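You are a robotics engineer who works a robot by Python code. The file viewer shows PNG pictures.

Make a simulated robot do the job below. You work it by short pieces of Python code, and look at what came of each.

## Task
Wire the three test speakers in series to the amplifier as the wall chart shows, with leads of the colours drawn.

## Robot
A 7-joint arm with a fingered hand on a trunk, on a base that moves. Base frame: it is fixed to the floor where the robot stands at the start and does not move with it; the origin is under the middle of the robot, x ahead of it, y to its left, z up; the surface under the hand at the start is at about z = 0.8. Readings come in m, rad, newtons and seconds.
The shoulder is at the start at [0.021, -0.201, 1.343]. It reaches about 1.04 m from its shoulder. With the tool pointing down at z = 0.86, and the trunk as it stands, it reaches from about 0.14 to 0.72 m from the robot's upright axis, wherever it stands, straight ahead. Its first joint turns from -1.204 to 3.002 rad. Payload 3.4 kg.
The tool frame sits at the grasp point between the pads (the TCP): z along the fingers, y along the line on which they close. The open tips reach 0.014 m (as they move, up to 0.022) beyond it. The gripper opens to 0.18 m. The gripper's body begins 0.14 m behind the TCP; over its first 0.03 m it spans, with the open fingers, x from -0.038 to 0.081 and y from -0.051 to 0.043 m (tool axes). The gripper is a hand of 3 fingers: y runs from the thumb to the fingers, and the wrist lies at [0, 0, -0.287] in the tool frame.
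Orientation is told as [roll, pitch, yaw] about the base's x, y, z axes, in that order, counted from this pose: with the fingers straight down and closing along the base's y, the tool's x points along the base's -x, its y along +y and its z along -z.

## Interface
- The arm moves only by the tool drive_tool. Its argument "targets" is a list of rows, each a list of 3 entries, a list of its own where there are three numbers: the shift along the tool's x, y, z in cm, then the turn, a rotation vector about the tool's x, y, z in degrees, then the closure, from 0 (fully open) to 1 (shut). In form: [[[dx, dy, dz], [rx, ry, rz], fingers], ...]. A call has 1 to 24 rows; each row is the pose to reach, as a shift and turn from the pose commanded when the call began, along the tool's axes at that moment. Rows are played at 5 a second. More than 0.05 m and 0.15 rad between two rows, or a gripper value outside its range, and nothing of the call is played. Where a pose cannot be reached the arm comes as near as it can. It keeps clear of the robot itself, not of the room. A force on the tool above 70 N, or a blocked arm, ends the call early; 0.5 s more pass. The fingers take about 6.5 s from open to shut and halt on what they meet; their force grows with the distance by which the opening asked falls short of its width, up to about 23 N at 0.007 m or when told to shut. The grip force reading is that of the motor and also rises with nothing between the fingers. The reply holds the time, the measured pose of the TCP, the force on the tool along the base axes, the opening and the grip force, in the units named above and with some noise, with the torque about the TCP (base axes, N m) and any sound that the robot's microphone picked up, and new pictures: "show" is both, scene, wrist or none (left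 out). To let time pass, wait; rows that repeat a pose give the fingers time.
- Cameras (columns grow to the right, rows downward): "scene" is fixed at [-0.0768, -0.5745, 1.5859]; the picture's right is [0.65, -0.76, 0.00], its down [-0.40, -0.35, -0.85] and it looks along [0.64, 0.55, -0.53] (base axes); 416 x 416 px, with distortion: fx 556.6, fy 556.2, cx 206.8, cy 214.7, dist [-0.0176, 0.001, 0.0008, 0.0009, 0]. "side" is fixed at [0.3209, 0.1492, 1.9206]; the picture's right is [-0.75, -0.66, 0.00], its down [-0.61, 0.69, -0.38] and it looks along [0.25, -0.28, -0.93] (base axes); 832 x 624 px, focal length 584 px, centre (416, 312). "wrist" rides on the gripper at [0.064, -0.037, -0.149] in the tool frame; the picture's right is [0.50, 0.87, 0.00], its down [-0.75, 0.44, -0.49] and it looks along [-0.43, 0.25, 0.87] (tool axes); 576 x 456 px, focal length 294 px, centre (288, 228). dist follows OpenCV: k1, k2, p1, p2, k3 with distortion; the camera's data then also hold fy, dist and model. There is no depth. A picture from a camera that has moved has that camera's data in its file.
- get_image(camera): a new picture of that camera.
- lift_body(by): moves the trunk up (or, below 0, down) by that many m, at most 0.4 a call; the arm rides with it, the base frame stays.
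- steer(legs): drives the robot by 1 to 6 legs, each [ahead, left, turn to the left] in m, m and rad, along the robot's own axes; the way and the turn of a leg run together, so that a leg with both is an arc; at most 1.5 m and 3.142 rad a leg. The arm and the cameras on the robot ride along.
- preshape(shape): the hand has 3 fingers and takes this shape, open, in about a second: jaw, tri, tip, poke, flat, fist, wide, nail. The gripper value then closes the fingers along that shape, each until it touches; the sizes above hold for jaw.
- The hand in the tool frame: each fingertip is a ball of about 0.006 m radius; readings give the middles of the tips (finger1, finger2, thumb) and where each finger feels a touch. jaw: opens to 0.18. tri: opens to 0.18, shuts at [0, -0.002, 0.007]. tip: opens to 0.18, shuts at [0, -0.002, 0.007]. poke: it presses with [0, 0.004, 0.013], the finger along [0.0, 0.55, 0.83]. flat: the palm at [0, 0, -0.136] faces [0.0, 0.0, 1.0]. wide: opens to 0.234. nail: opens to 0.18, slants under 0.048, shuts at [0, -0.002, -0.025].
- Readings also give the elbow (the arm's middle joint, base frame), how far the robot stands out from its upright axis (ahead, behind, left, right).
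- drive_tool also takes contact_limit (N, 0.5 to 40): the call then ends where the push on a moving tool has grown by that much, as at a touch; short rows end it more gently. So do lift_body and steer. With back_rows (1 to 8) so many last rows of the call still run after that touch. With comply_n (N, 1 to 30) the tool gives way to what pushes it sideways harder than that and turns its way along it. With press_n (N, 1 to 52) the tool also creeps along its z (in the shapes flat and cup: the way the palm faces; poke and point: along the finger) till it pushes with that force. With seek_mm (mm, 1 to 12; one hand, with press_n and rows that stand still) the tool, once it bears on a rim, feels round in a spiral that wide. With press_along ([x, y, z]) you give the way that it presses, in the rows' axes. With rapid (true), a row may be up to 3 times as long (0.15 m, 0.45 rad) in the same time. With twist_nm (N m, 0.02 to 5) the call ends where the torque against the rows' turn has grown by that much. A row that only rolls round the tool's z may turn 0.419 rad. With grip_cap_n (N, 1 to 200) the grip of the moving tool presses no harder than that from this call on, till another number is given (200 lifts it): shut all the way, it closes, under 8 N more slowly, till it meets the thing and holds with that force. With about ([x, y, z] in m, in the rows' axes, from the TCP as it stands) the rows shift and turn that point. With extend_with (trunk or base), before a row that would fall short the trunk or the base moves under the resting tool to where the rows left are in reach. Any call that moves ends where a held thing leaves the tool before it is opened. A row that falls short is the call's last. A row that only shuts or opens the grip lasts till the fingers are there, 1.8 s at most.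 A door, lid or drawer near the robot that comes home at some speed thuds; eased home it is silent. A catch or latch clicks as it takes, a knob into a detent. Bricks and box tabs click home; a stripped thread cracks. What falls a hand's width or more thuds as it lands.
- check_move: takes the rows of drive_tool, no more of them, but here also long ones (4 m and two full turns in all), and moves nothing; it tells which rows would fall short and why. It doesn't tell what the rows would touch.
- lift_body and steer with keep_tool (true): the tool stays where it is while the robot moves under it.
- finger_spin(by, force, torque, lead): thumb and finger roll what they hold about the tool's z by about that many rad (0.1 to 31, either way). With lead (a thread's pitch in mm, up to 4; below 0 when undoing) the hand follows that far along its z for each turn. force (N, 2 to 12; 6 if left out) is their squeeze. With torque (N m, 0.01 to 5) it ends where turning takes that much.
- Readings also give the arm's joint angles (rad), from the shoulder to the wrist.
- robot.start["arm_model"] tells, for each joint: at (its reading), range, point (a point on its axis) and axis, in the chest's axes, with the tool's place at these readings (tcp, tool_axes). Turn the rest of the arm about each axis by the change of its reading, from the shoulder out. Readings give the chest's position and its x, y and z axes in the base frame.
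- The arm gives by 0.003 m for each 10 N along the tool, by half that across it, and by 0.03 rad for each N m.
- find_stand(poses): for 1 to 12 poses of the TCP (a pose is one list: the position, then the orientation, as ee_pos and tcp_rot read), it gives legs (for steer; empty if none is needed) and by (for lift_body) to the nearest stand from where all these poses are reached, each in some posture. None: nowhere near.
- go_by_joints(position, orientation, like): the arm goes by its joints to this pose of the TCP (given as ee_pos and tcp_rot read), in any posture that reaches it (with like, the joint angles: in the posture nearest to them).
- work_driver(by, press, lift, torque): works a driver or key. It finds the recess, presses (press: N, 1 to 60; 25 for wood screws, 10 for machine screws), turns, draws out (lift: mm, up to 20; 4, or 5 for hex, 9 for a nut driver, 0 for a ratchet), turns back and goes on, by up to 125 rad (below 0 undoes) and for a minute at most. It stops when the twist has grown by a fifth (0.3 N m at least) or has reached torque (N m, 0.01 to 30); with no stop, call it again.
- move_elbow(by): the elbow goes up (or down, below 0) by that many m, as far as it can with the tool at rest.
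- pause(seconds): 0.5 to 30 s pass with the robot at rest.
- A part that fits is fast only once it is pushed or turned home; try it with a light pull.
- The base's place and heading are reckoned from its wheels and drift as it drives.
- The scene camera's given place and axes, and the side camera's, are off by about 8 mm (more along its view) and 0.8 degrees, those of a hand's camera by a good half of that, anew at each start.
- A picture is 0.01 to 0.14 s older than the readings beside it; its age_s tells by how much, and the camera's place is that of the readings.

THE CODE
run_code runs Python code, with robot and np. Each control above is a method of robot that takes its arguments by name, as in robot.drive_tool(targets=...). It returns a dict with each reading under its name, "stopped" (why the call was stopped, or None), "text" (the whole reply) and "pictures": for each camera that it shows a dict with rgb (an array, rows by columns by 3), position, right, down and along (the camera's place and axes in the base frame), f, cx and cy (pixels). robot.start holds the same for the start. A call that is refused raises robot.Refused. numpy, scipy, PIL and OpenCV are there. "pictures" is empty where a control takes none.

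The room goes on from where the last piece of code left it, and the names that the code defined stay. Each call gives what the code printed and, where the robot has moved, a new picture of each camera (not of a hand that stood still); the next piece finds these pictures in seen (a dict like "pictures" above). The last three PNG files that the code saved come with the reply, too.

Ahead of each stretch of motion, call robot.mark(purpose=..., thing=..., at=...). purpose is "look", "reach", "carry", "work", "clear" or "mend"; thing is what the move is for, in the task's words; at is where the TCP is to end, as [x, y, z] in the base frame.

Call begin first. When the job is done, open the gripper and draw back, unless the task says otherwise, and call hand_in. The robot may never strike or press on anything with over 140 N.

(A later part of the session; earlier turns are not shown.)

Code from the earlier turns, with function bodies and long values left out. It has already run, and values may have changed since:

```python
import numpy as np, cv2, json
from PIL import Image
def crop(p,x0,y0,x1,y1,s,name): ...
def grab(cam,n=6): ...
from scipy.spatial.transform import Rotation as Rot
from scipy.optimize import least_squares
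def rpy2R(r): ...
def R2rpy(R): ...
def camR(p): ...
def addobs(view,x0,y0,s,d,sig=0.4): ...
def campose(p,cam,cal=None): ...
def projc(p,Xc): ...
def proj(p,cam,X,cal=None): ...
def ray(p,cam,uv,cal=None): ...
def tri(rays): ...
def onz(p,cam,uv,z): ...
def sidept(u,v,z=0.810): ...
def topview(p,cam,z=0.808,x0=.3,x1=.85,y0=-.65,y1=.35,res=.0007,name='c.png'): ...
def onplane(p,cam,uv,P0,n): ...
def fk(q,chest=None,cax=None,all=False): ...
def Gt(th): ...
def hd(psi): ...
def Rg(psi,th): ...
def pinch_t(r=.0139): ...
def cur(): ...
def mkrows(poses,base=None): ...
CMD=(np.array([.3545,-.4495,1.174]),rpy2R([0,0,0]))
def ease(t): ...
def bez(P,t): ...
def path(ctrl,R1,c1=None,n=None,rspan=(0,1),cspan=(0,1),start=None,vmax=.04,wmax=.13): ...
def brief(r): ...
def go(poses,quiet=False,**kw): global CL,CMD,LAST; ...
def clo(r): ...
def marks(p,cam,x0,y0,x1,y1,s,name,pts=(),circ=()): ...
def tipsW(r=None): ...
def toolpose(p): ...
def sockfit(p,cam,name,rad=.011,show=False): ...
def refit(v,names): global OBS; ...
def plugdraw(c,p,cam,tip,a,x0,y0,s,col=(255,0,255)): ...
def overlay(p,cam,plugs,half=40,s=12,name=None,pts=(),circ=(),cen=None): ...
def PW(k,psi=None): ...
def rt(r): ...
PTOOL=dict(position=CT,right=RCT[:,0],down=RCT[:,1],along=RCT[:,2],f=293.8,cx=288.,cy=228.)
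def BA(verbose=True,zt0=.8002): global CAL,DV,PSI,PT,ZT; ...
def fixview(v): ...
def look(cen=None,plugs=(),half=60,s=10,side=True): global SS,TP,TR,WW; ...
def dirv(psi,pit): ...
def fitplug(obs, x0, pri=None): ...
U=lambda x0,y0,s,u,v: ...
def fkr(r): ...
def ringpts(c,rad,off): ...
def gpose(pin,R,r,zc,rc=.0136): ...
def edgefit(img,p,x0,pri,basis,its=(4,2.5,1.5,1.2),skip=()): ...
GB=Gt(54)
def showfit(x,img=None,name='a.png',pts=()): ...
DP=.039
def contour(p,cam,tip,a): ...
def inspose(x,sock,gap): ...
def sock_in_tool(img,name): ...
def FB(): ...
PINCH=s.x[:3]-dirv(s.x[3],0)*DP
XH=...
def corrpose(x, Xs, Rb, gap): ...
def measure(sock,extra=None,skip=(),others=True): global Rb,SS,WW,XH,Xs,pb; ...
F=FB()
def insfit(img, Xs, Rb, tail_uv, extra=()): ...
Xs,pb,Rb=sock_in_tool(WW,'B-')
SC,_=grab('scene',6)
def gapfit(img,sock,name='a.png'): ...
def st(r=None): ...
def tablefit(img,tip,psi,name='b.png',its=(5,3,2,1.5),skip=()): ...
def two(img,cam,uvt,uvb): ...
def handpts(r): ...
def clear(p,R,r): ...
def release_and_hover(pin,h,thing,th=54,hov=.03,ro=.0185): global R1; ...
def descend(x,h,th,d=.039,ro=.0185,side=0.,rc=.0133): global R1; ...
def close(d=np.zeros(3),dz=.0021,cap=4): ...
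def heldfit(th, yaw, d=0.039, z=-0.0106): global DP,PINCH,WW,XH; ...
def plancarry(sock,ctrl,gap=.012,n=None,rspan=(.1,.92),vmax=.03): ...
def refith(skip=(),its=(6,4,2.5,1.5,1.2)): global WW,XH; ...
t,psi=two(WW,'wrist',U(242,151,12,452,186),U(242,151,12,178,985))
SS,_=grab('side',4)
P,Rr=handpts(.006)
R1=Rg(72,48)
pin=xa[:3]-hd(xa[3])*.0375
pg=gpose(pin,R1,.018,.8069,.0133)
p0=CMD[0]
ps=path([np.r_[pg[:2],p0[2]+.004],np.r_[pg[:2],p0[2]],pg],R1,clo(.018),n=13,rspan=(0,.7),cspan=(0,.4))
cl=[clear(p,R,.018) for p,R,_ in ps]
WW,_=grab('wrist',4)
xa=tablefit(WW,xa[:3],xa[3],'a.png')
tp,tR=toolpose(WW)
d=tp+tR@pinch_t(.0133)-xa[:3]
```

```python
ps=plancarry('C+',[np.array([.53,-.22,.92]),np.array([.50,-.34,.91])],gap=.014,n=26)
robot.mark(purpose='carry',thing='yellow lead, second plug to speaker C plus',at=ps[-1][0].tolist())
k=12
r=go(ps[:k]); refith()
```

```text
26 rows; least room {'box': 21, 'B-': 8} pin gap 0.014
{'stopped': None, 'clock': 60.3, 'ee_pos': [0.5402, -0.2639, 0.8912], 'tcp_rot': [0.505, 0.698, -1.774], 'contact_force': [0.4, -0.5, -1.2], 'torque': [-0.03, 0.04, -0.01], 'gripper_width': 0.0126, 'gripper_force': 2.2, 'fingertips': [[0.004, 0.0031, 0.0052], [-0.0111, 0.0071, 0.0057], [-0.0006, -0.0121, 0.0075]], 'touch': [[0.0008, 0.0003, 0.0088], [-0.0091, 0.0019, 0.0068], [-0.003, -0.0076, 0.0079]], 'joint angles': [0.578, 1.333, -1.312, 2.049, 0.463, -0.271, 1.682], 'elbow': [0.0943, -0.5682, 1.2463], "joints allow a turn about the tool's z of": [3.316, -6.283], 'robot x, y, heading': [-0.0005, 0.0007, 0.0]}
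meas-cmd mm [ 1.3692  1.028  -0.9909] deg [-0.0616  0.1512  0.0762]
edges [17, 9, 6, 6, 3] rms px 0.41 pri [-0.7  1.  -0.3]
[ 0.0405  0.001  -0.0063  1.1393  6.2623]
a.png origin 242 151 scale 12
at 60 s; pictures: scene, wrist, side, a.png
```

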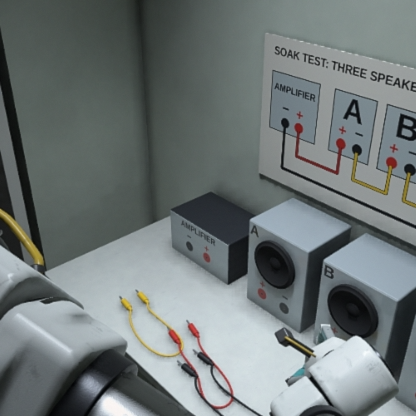

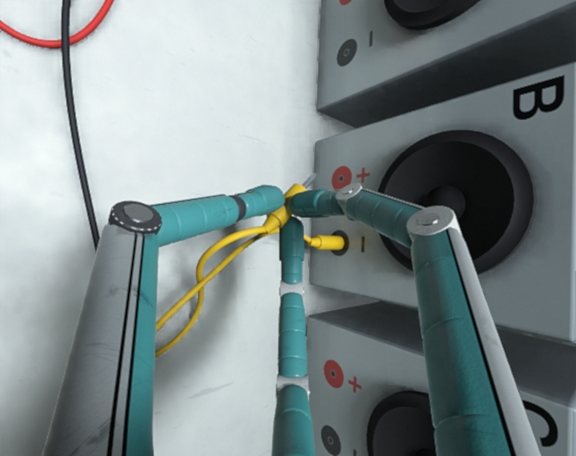

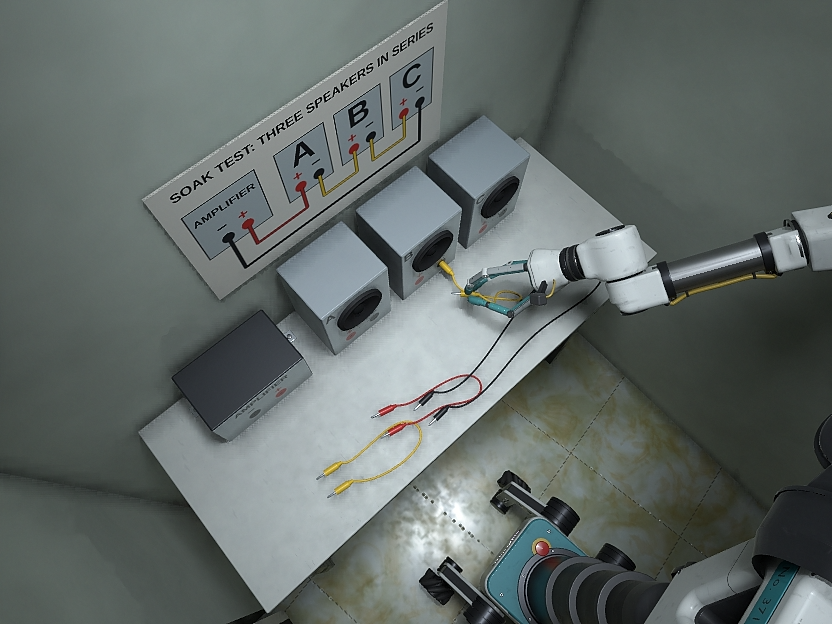

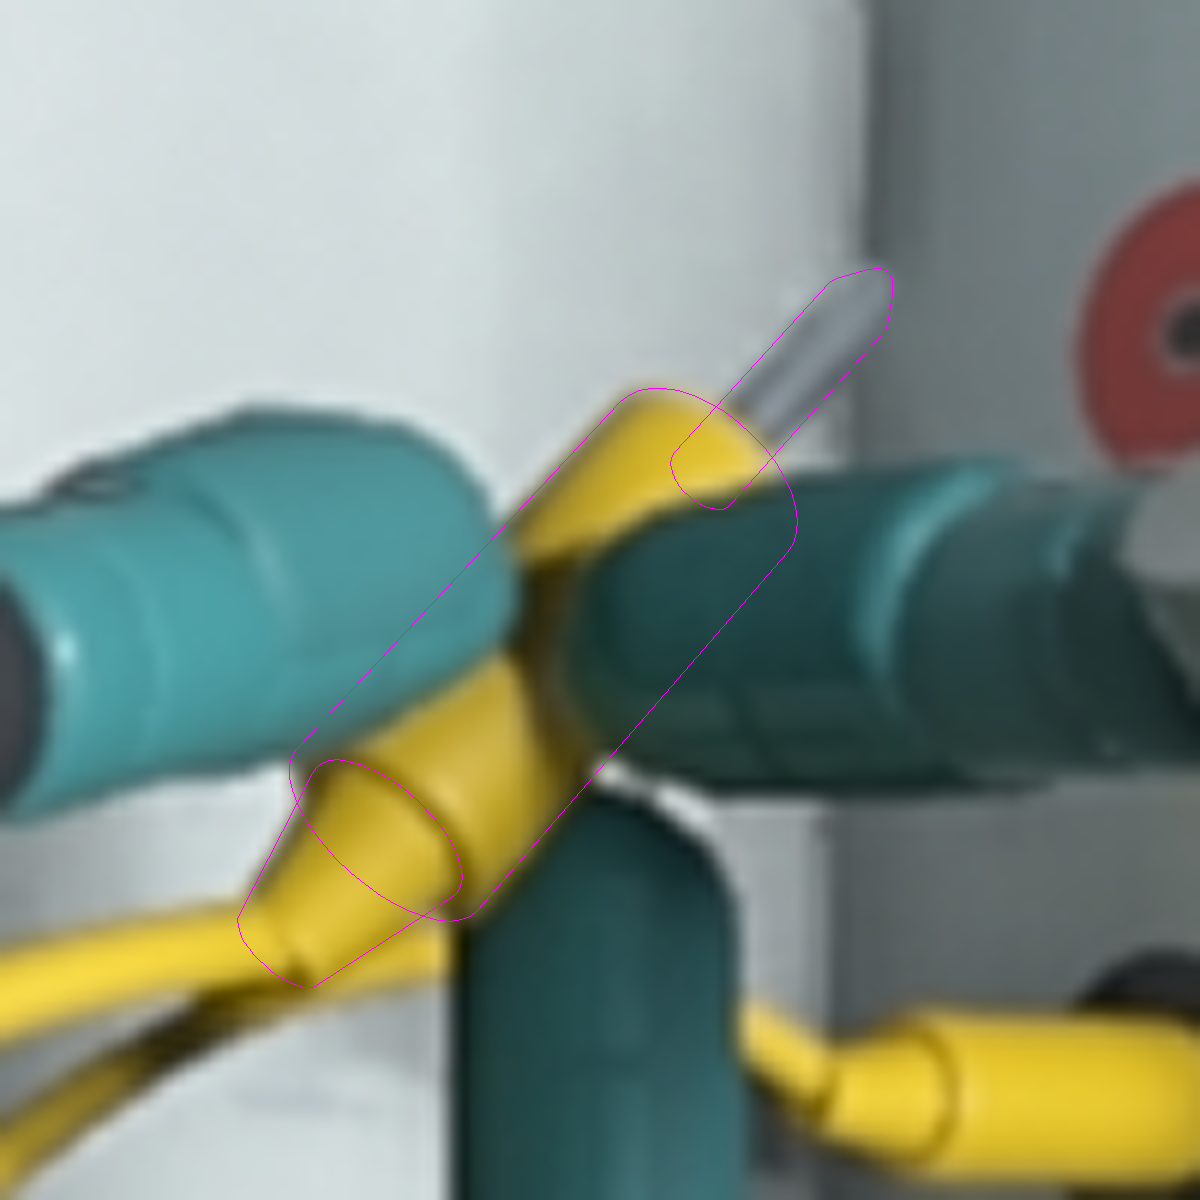

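```python
def finish(ps,k,sock,gap=.008):
    p2,R2=inspose(XH,sock,gap); dp=p2-ps[-1][0]; dR=Rot.from_matrix(R2@ps[-1][1].T).as_rotvec(); m=len(ps)-k
    return go([(p+dp*(i+1)/m,Rot.from_rotvec(dR*(i+1)/m).as_matrix()@R,c) for i,(p,R,c) in enumerate(ps[k:])])
def measure(sock,skip=(),its=(6,4,2.5,1.5,1.2),extra=None):
    global WW,SS,SC,XH,Xs,pb,Rb
    WW,_=grab('wrist',5)
    XH=edgefit(WW,PTOOL,XH,lambda t,a:np.r_[(t-a*DP-PINCH)/np.array([.001,.0008,.0004]),extra(t,a) if extra else []],GB,skip=skip,its=its); print(XH)
    Xs,pb,Rb=sock_in_tool(WW,sock); print('hole - tip (in, left, up) mm',FB().T@Rb@(Xs-GB@XH[:3])*1000,'axis',FB().T@Rb@GB@dirv(*XH[3:]))
    showfit(XH,pts=[Xs])
    pl=[(pb+Rb@GB@XH[:3],Rb@GB@dirv(*XH[3:]))]; SS,_=grab('side',4); SC,_=grab('scene',4)
    Image.fromarray(np.hstack([overlay(SS,'side',pl,half=25,s=14,pts=[PT[sock]]),overlay(SC,'scene',pl,half=25,s=14,pts=[PT[sock]])])).save('b.png')
r=finish(ps,k,'C+'); measure('C+')
```

```text
{'stopped': None, 'clock': 63.5, 'ee_pos': [0.5797, -0.4069, 0.8494], 'tcp_rot': [0.508, 0.696, -2.572], 'contact_force': [-0.1, -0.1, -0.2], 'torque': [0.06, 0.01, -0.04], 'gripper_width': 0.0126, 'gripper_force': 2.8, 'fingertips': [[0.0065, 0.0042, 0.0052], [-0.0103, 0.0065, 0.0071], [0.0005, -0.011, 0.0076]], 'touch': [None, [-0.0087, 0.0021, 0.0067], [-0.0031, -0.0078, 0.0073]], 'joint angles': [0.148, 1.134, -0.848, 1.892, -0.063, -0.761, 2.475], 'elbow': [0.0687, -0.5404, 1.1627], "joints allow a turn about the tool's z of": [2.618, -6.283], 'robot x, y, heading': [-0.0005, 0.0007, 0.0]}
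meas-cmd mm [-0.4639  0.2418 -0.0842] deg [-0.1752 -0.133  -0.3727]
edges [13, 11, 5, 0, 3] rms px 0.33 pri [-0.4  0.7 -0.1]
[ 0.0411  0.0008 -0.0088  1.2552  2.5333]
C+ disc r 0.01185 inl 90 vs map mm [0.  0.1 0.3]
hole - tip (in, left, up) mm [7.7124 0.5315 2.9894] axis [ 0.9979 -0.002  -0.0653]
a.png origin 242 151 scale 12
at 65 s; pictures: scene, wrist, side, a.png, b.png
```

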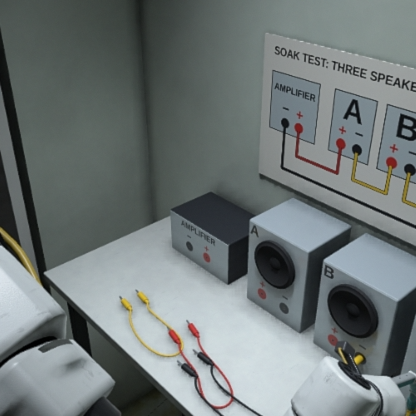

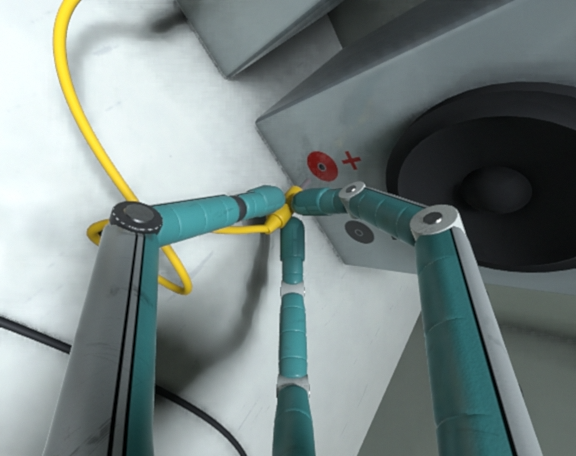

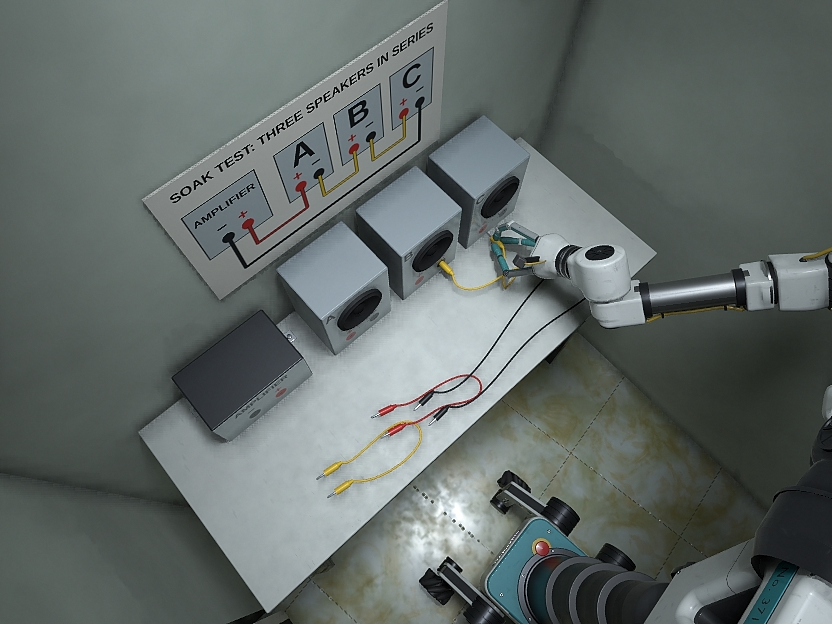

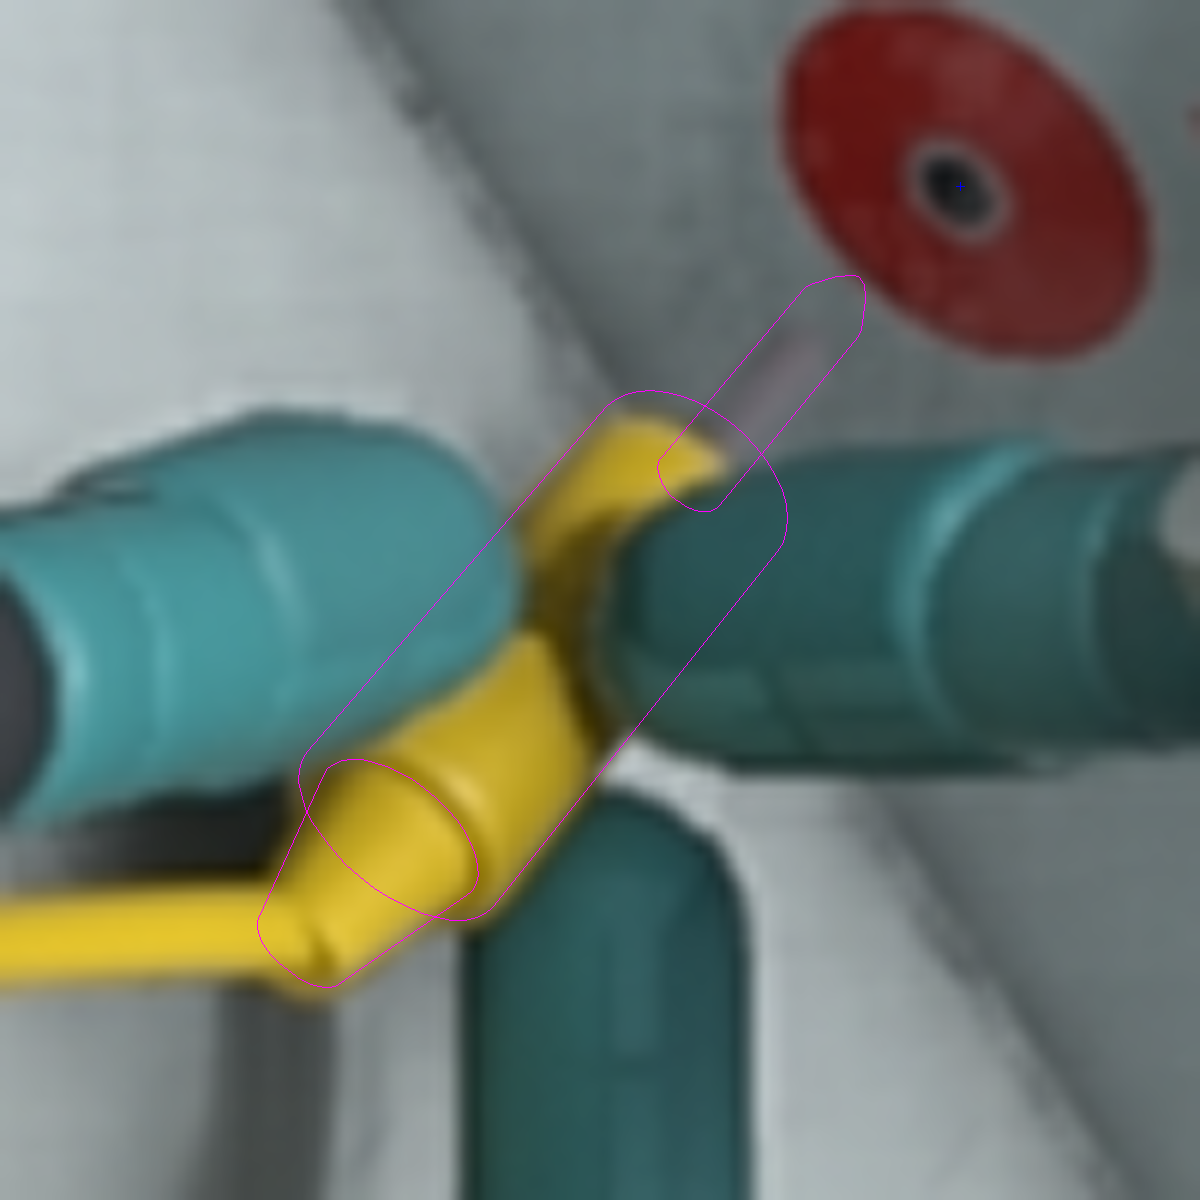

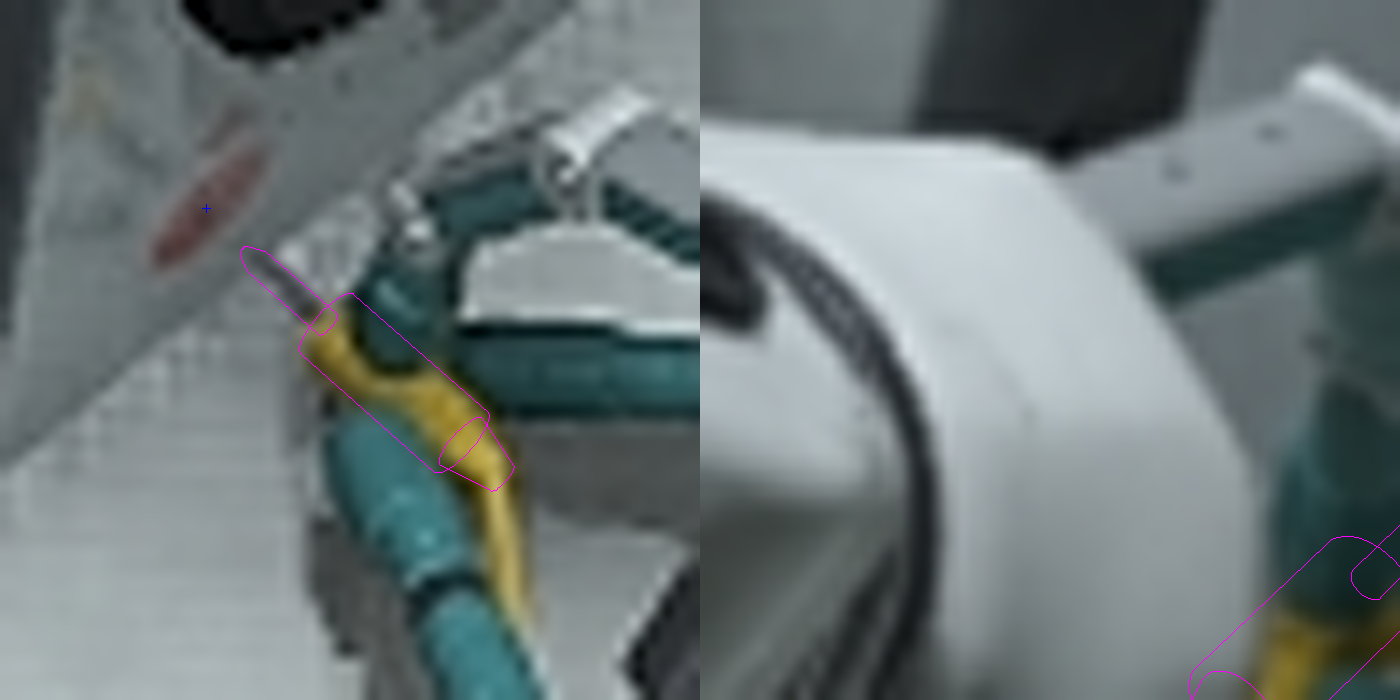

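```python
def coarse(img,x0,dy=14,dp=22):
    im=img['f32']; teal=((im[...,1]>im[...,0]*1.25+3)&(im[...,2]>im[...,0]*1.2+3)).astype(np.uint8); teal=cv2.dilate(teal,np.ones((3,3),np.uint8)); out=[]
    for yw in np.arange(x0[3]-dy,x0[3]+dy+.1,2):
        for pt in np.arange(x0[4]-dp,x0[4]+dp*.6,2):
            for ax in(-.001,0,.001):
                a=dirv(yw,pt); t=PINCH+a*(DP+ax); uv,n,K=contour(PTOOL,'wrist',GB@t,GB@a)
                q=(np.stack([uv+n,uv-n])-.5).astype(np.float32); v=cv2.remap(im,q[...,0],q[...,1],cv2.INTER_LINEAR); g=np.sqrt(np.linalg.norm(v[0]-v[1],axis=1))
                w=np.where(K==3,2.,1.); out.append(((w*np.where(teal[uv[:,1].astype(int),uv[:,0].astype(int)]>0,4,g)).sum(),np.r_[t,yw,pt]))
    out.sort(key=lambda q:-q[0]); print([(round(q[0]),q[1][3:].round().tolist()) for q in out[:4]]); return out[0][1]
WW,_=grab('wrist',5); XH=coarse(WW,XH); measure('C+',its=(2,1.5,1.2),skip=(4,))
c=WW['f32'][151:251,242:342][5:55,45:95]; c=np.clip((c-np.median(c,(0,1)))*5+128,0,255).astype(np.uint8); crop(c,0,0,50,50,16,'c.png')
```

```text
[(417, [-11.0, -19.0]), (409, [-11.0, -17.0]), (407, [-5.0, -19.0]), (406, [-5.0, -19.0])]
edges [2, 0, 6, 3, 0] rms px 0.39 pri [-1.  -0.4 -0.2]
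[  0.0378  -0.0085  -0.0229 -11.5402 -18.039 ]
C+ disc r 0.01186 inl 90 vs map mm [-0.  -0.1  0.3]
hole - tip (in, left, up) mm [12.7178  9.5183 16.6135] axis [ 0.8874 -0.2116 -0.4095]
a.png origin 242 151 scale 12
at 68 s; pictures: a.png, b.png, c.png
```

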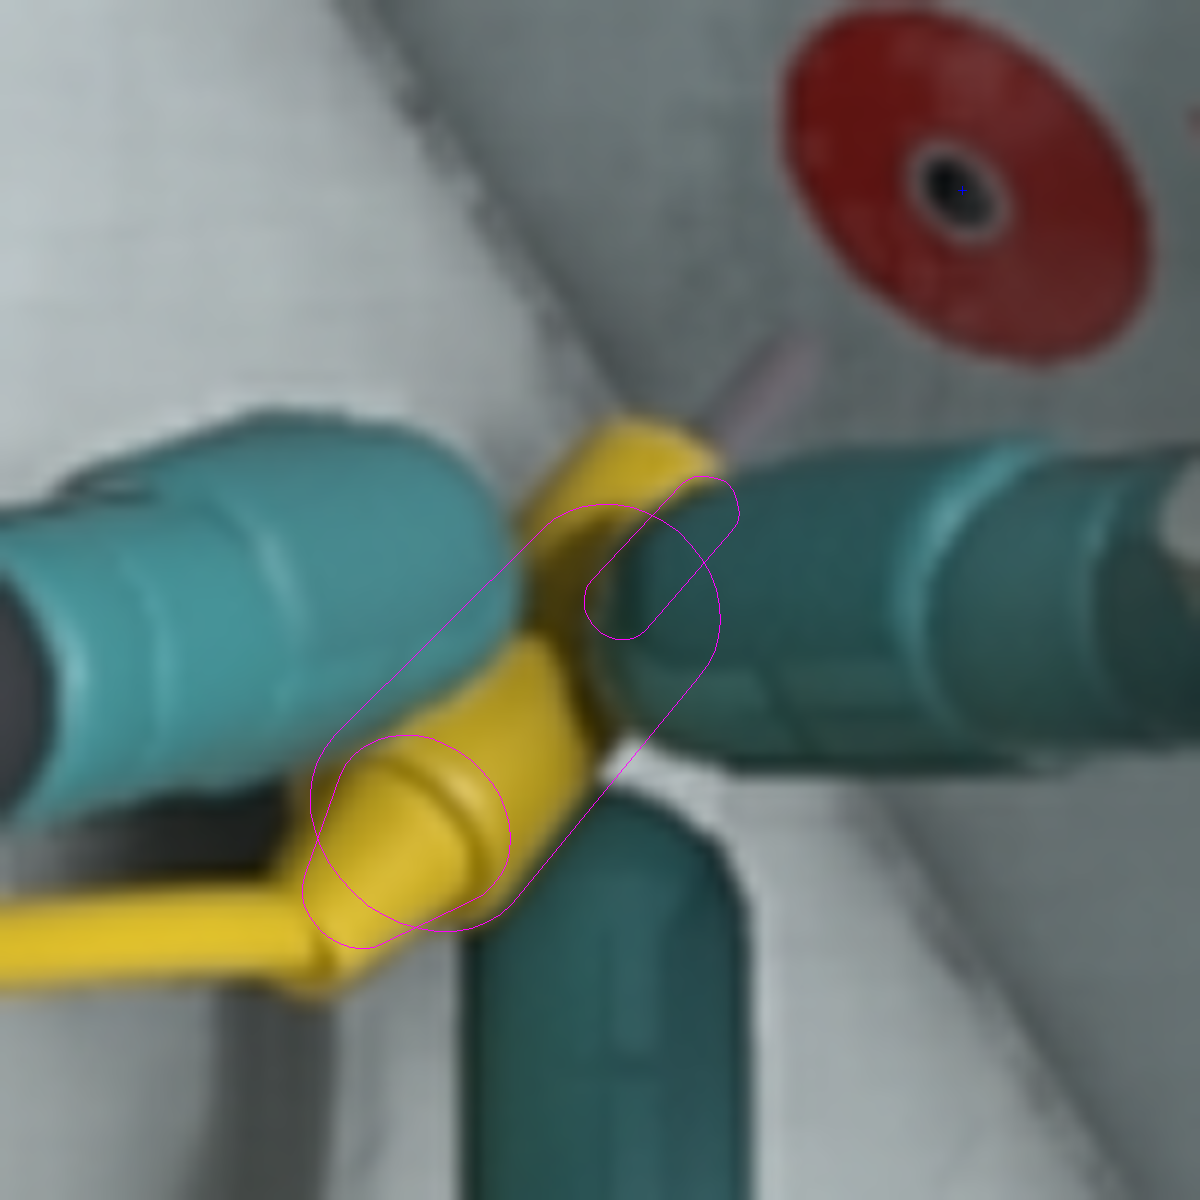

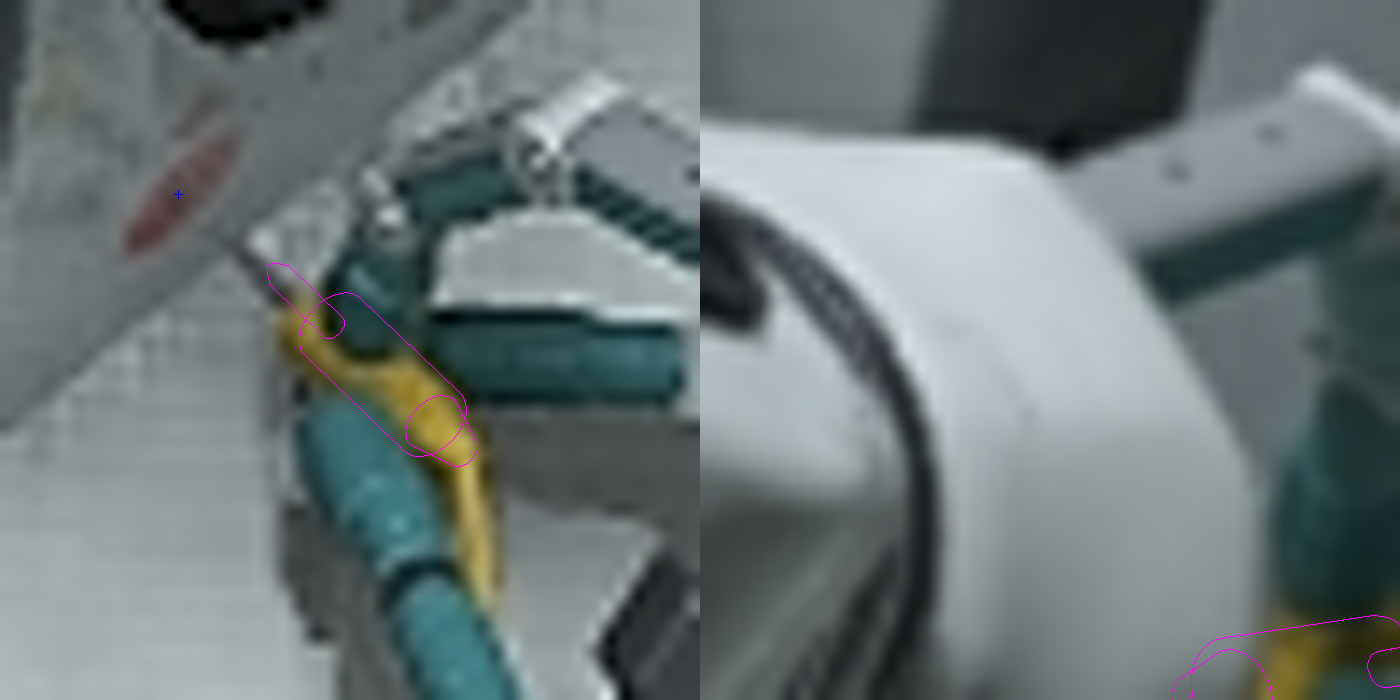

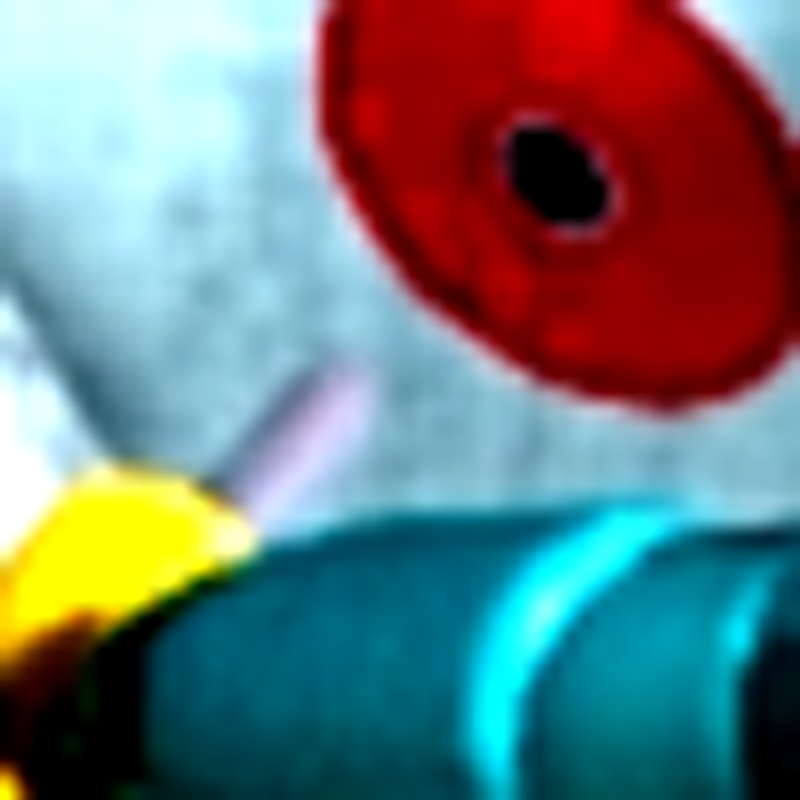

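```python
def manual(tipuv,tailuv):
    global XH
    def f(x):
        a=dirv(*x[3:]); return np.r_[(proj(PTOOL,'wrist',GB@(x[:3]-a*.0003))-tipuv)/.4,(proj(PTOOL,'wrist',GB@(x[:3]-a*.0545))-tailuv)/.6,(x[:3]-a*DP-PINCH)/np.array([.001,.0008,.0004])]
    s=least_squares(f,np.r_[PINCH+[DP,0,0],0,0],x_scale=[.001]*3+[1,1]); XH=s.x; print('manual',XH,s.fun.round(1))
manual(np.array([309.6,178.9]),U(242,151,12,298,935)); measure('C+',its=(1.2,1.2),skip=(4,),extra=lambda t,a:(proj(PTOOL,'wrist',GB@t)-[309.7,178.8])/.3)
```

```text
manual [ 0.0407 -0.0013 -0.0129 -2.0588 -3.0736] [ 0.1  0.   0.5  0.1 -0.8  0.9 -0.5]
edges [13, 11, 5, 5, 0] rms px 0.32 pri [-1.3  0.6 -0.4  0.1  0.3]
[ 0.0402 -0.0011 -0.0126 -1.5238 -2.7037]
C+ disc r 0.01186 inl 90 vs map mm [-0.  -0.1  0.3]
hole - tip (in, left, up) mm [9.1126 2.2612 6.5666] axis [ 0.9865 -0.0502 -0.1559]
a.png origin 242 151 scale 12
at 68 s; pictures: a.png, b.png
```

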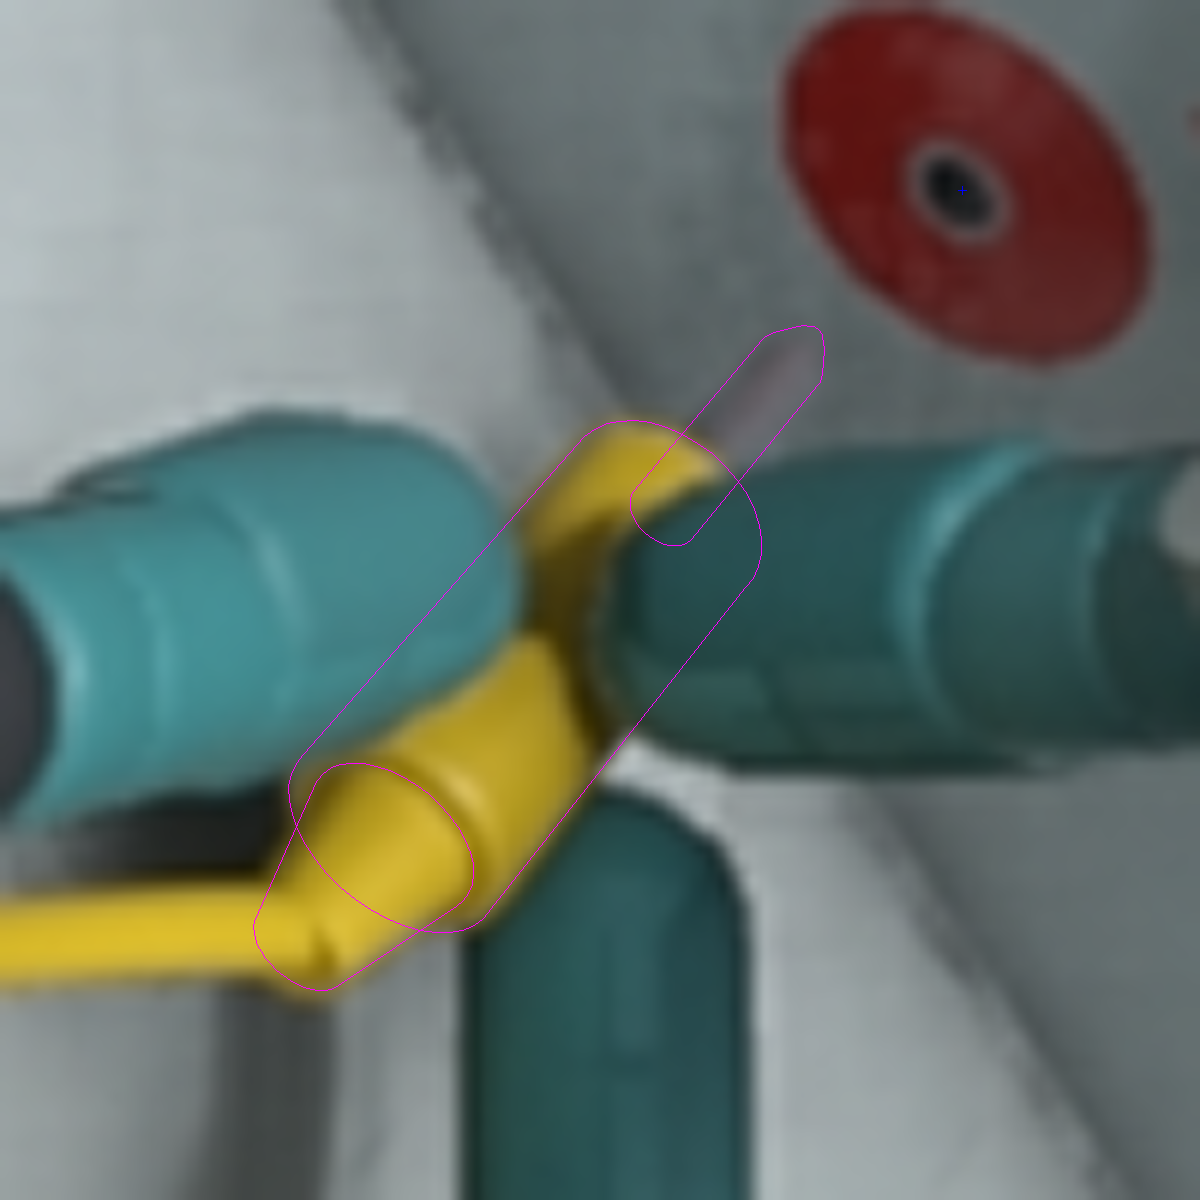

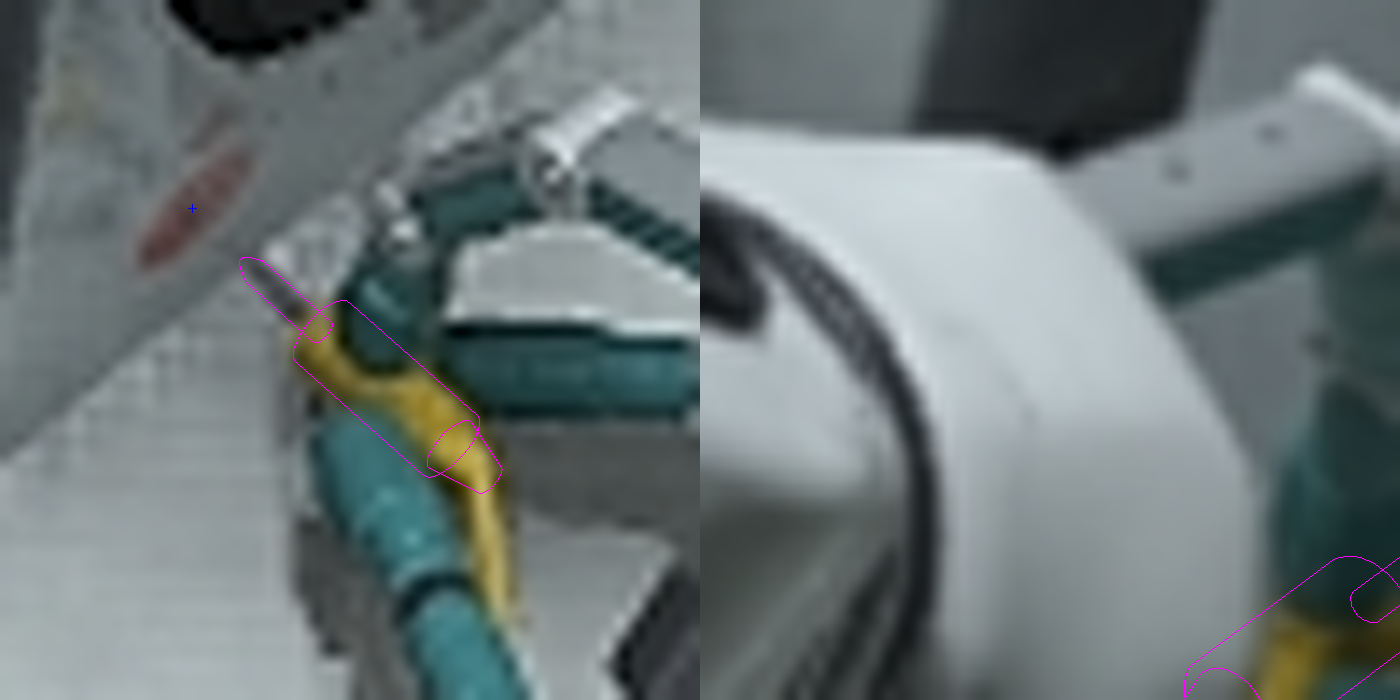

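```python
p2,R2=corrpose(XH,Xs,Rb,.0035)
robot.mark(purpose='work',thing='yellow plug into speaker C plus',at=(p2+F[:,0]*.01).tolist())
r=go(path([p2],R2,n=5)); measure('C+',its=(4,2.5,1.5,1.2))
```

```text
{'stopped': None, 'clock': 70.5, 'ee_pos': [0.5838, -0.4068, 0.8496], 'tcp_rot': [0.648, 0.811, -2.423], 'contact_force': [0.7, 0.2, 0.3], 'torque': [0.0, 0.01, -0.02], 'gripper_width': 0.012, 'gripper_force': 2.9, 'fingertips': [[0.0047, 0.0017, 0.005], [-0.0103, 0.0065, 0.0071], [0.0005, -0.011, 0.0076]], 'touch': [None, [-0.0093, 0.0026, 0.0082], [-0.004, -0.0086, 0.0069]], 'joint angles': [-0.03, 1.063, -0.686, 1.792, -0.398, -0.593, 2.621], 'elbow': [0.0396, -0.5288, 1.1387], "joints allow a turn about the tool's z of": [2.793, -6.283], 'robot x, y, heading': [-0.0005, 0.0007, 0.0]}
meas-cmd mm [ 0.22    0.4376 -0.2621] deg [ 0.1846 -0.0366 -0.2174]
edges [13, 7, 6, 5, 3] rms px 0.53 pri [ 0.1 -0.2 -0.3]
[ 0.0412 -0.0022 -0.0162 -2.1479 -8.0114]
C+ disc r 0.01184 inl 68 vs map mm [0.1 0.5 0. ]
hole - tip (in, left, up) mm [2.1587 1.1641 3.6161] axis [ 0.9956 -0.0099 -0.0936]
a.png origin 242 151 scale 12
at 71 s; pictures: scene, wrist, side, a.png, b.png
```

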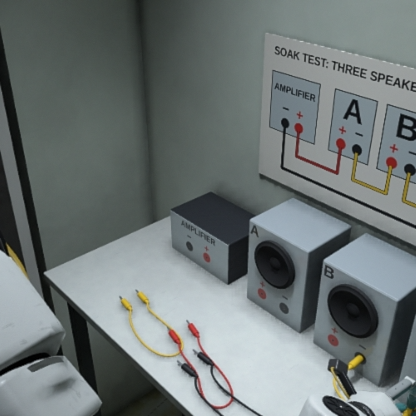

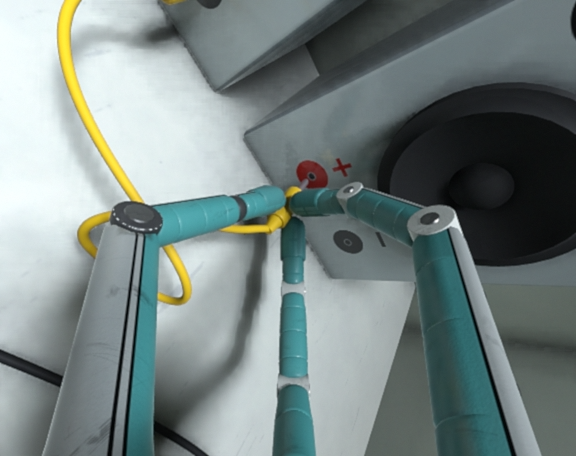

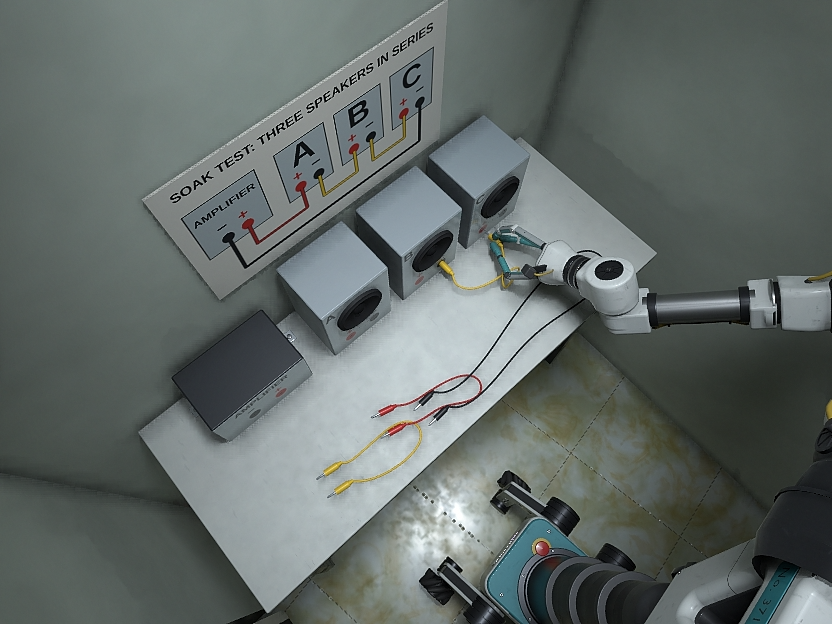

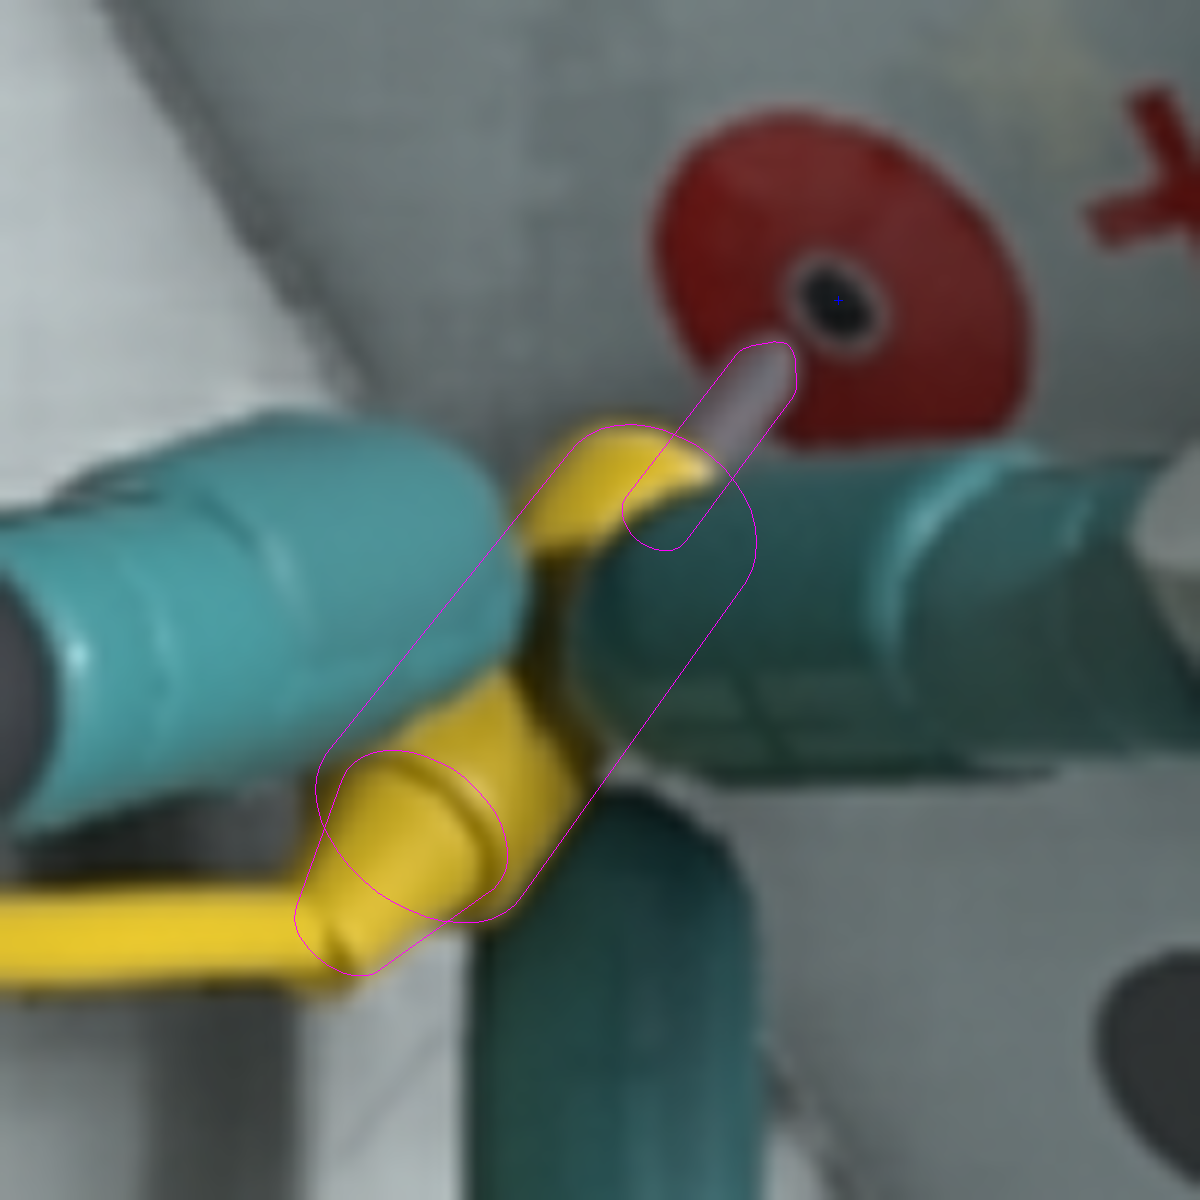

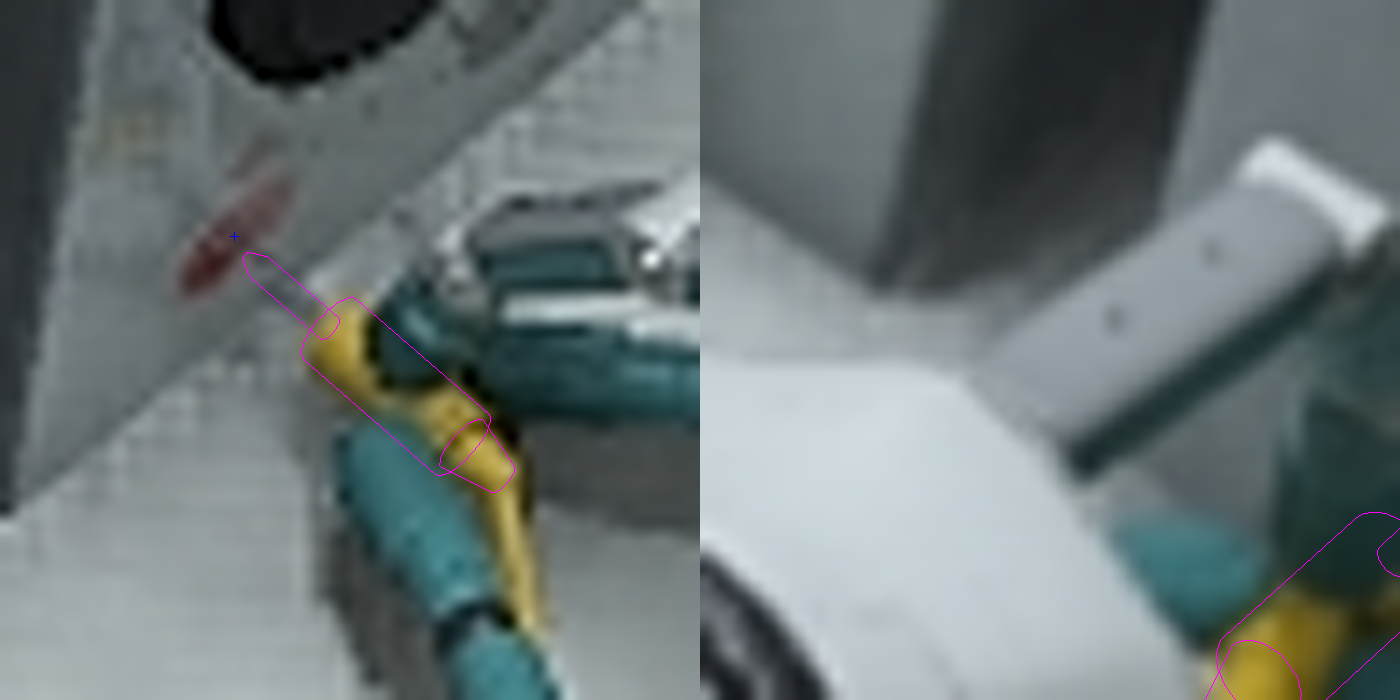

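```python
manual(U(242,151,12,781,350),U(242,151,12,320,938))
measure('C+',its=(1.2,1.2),extra=lambda t,a:(proj(PTOOL,'wrist',GB@(t-a*.0545))-U(242,151,12,320,938))/.3)
```

```text
manual [ 0.0406 -0.0017 -0.0154 -2.0793 -6.8047] [ 0.1  0.   0.3 -0.  -0.6  0.4 -0.3]
edges [9, 8, 4, 5, 3] rms px 0.39 pri [-0.7  0.3 -0.1  1.3  0.8]
[ 0.0405 -0.0017 -0.0153 -2.0074 -6.9029]
C+ disc r 0.01184 inl 68 vs map mm [0.1 0.5 0. ]
hole - tip (in, left, up) mm [2.938  0.7222 2.7893] axis [ 0.9972 -0.0075 -0.0744]
a.png origin 242 151 scale 12
at 71 s; pictures: a.png, b.png
```

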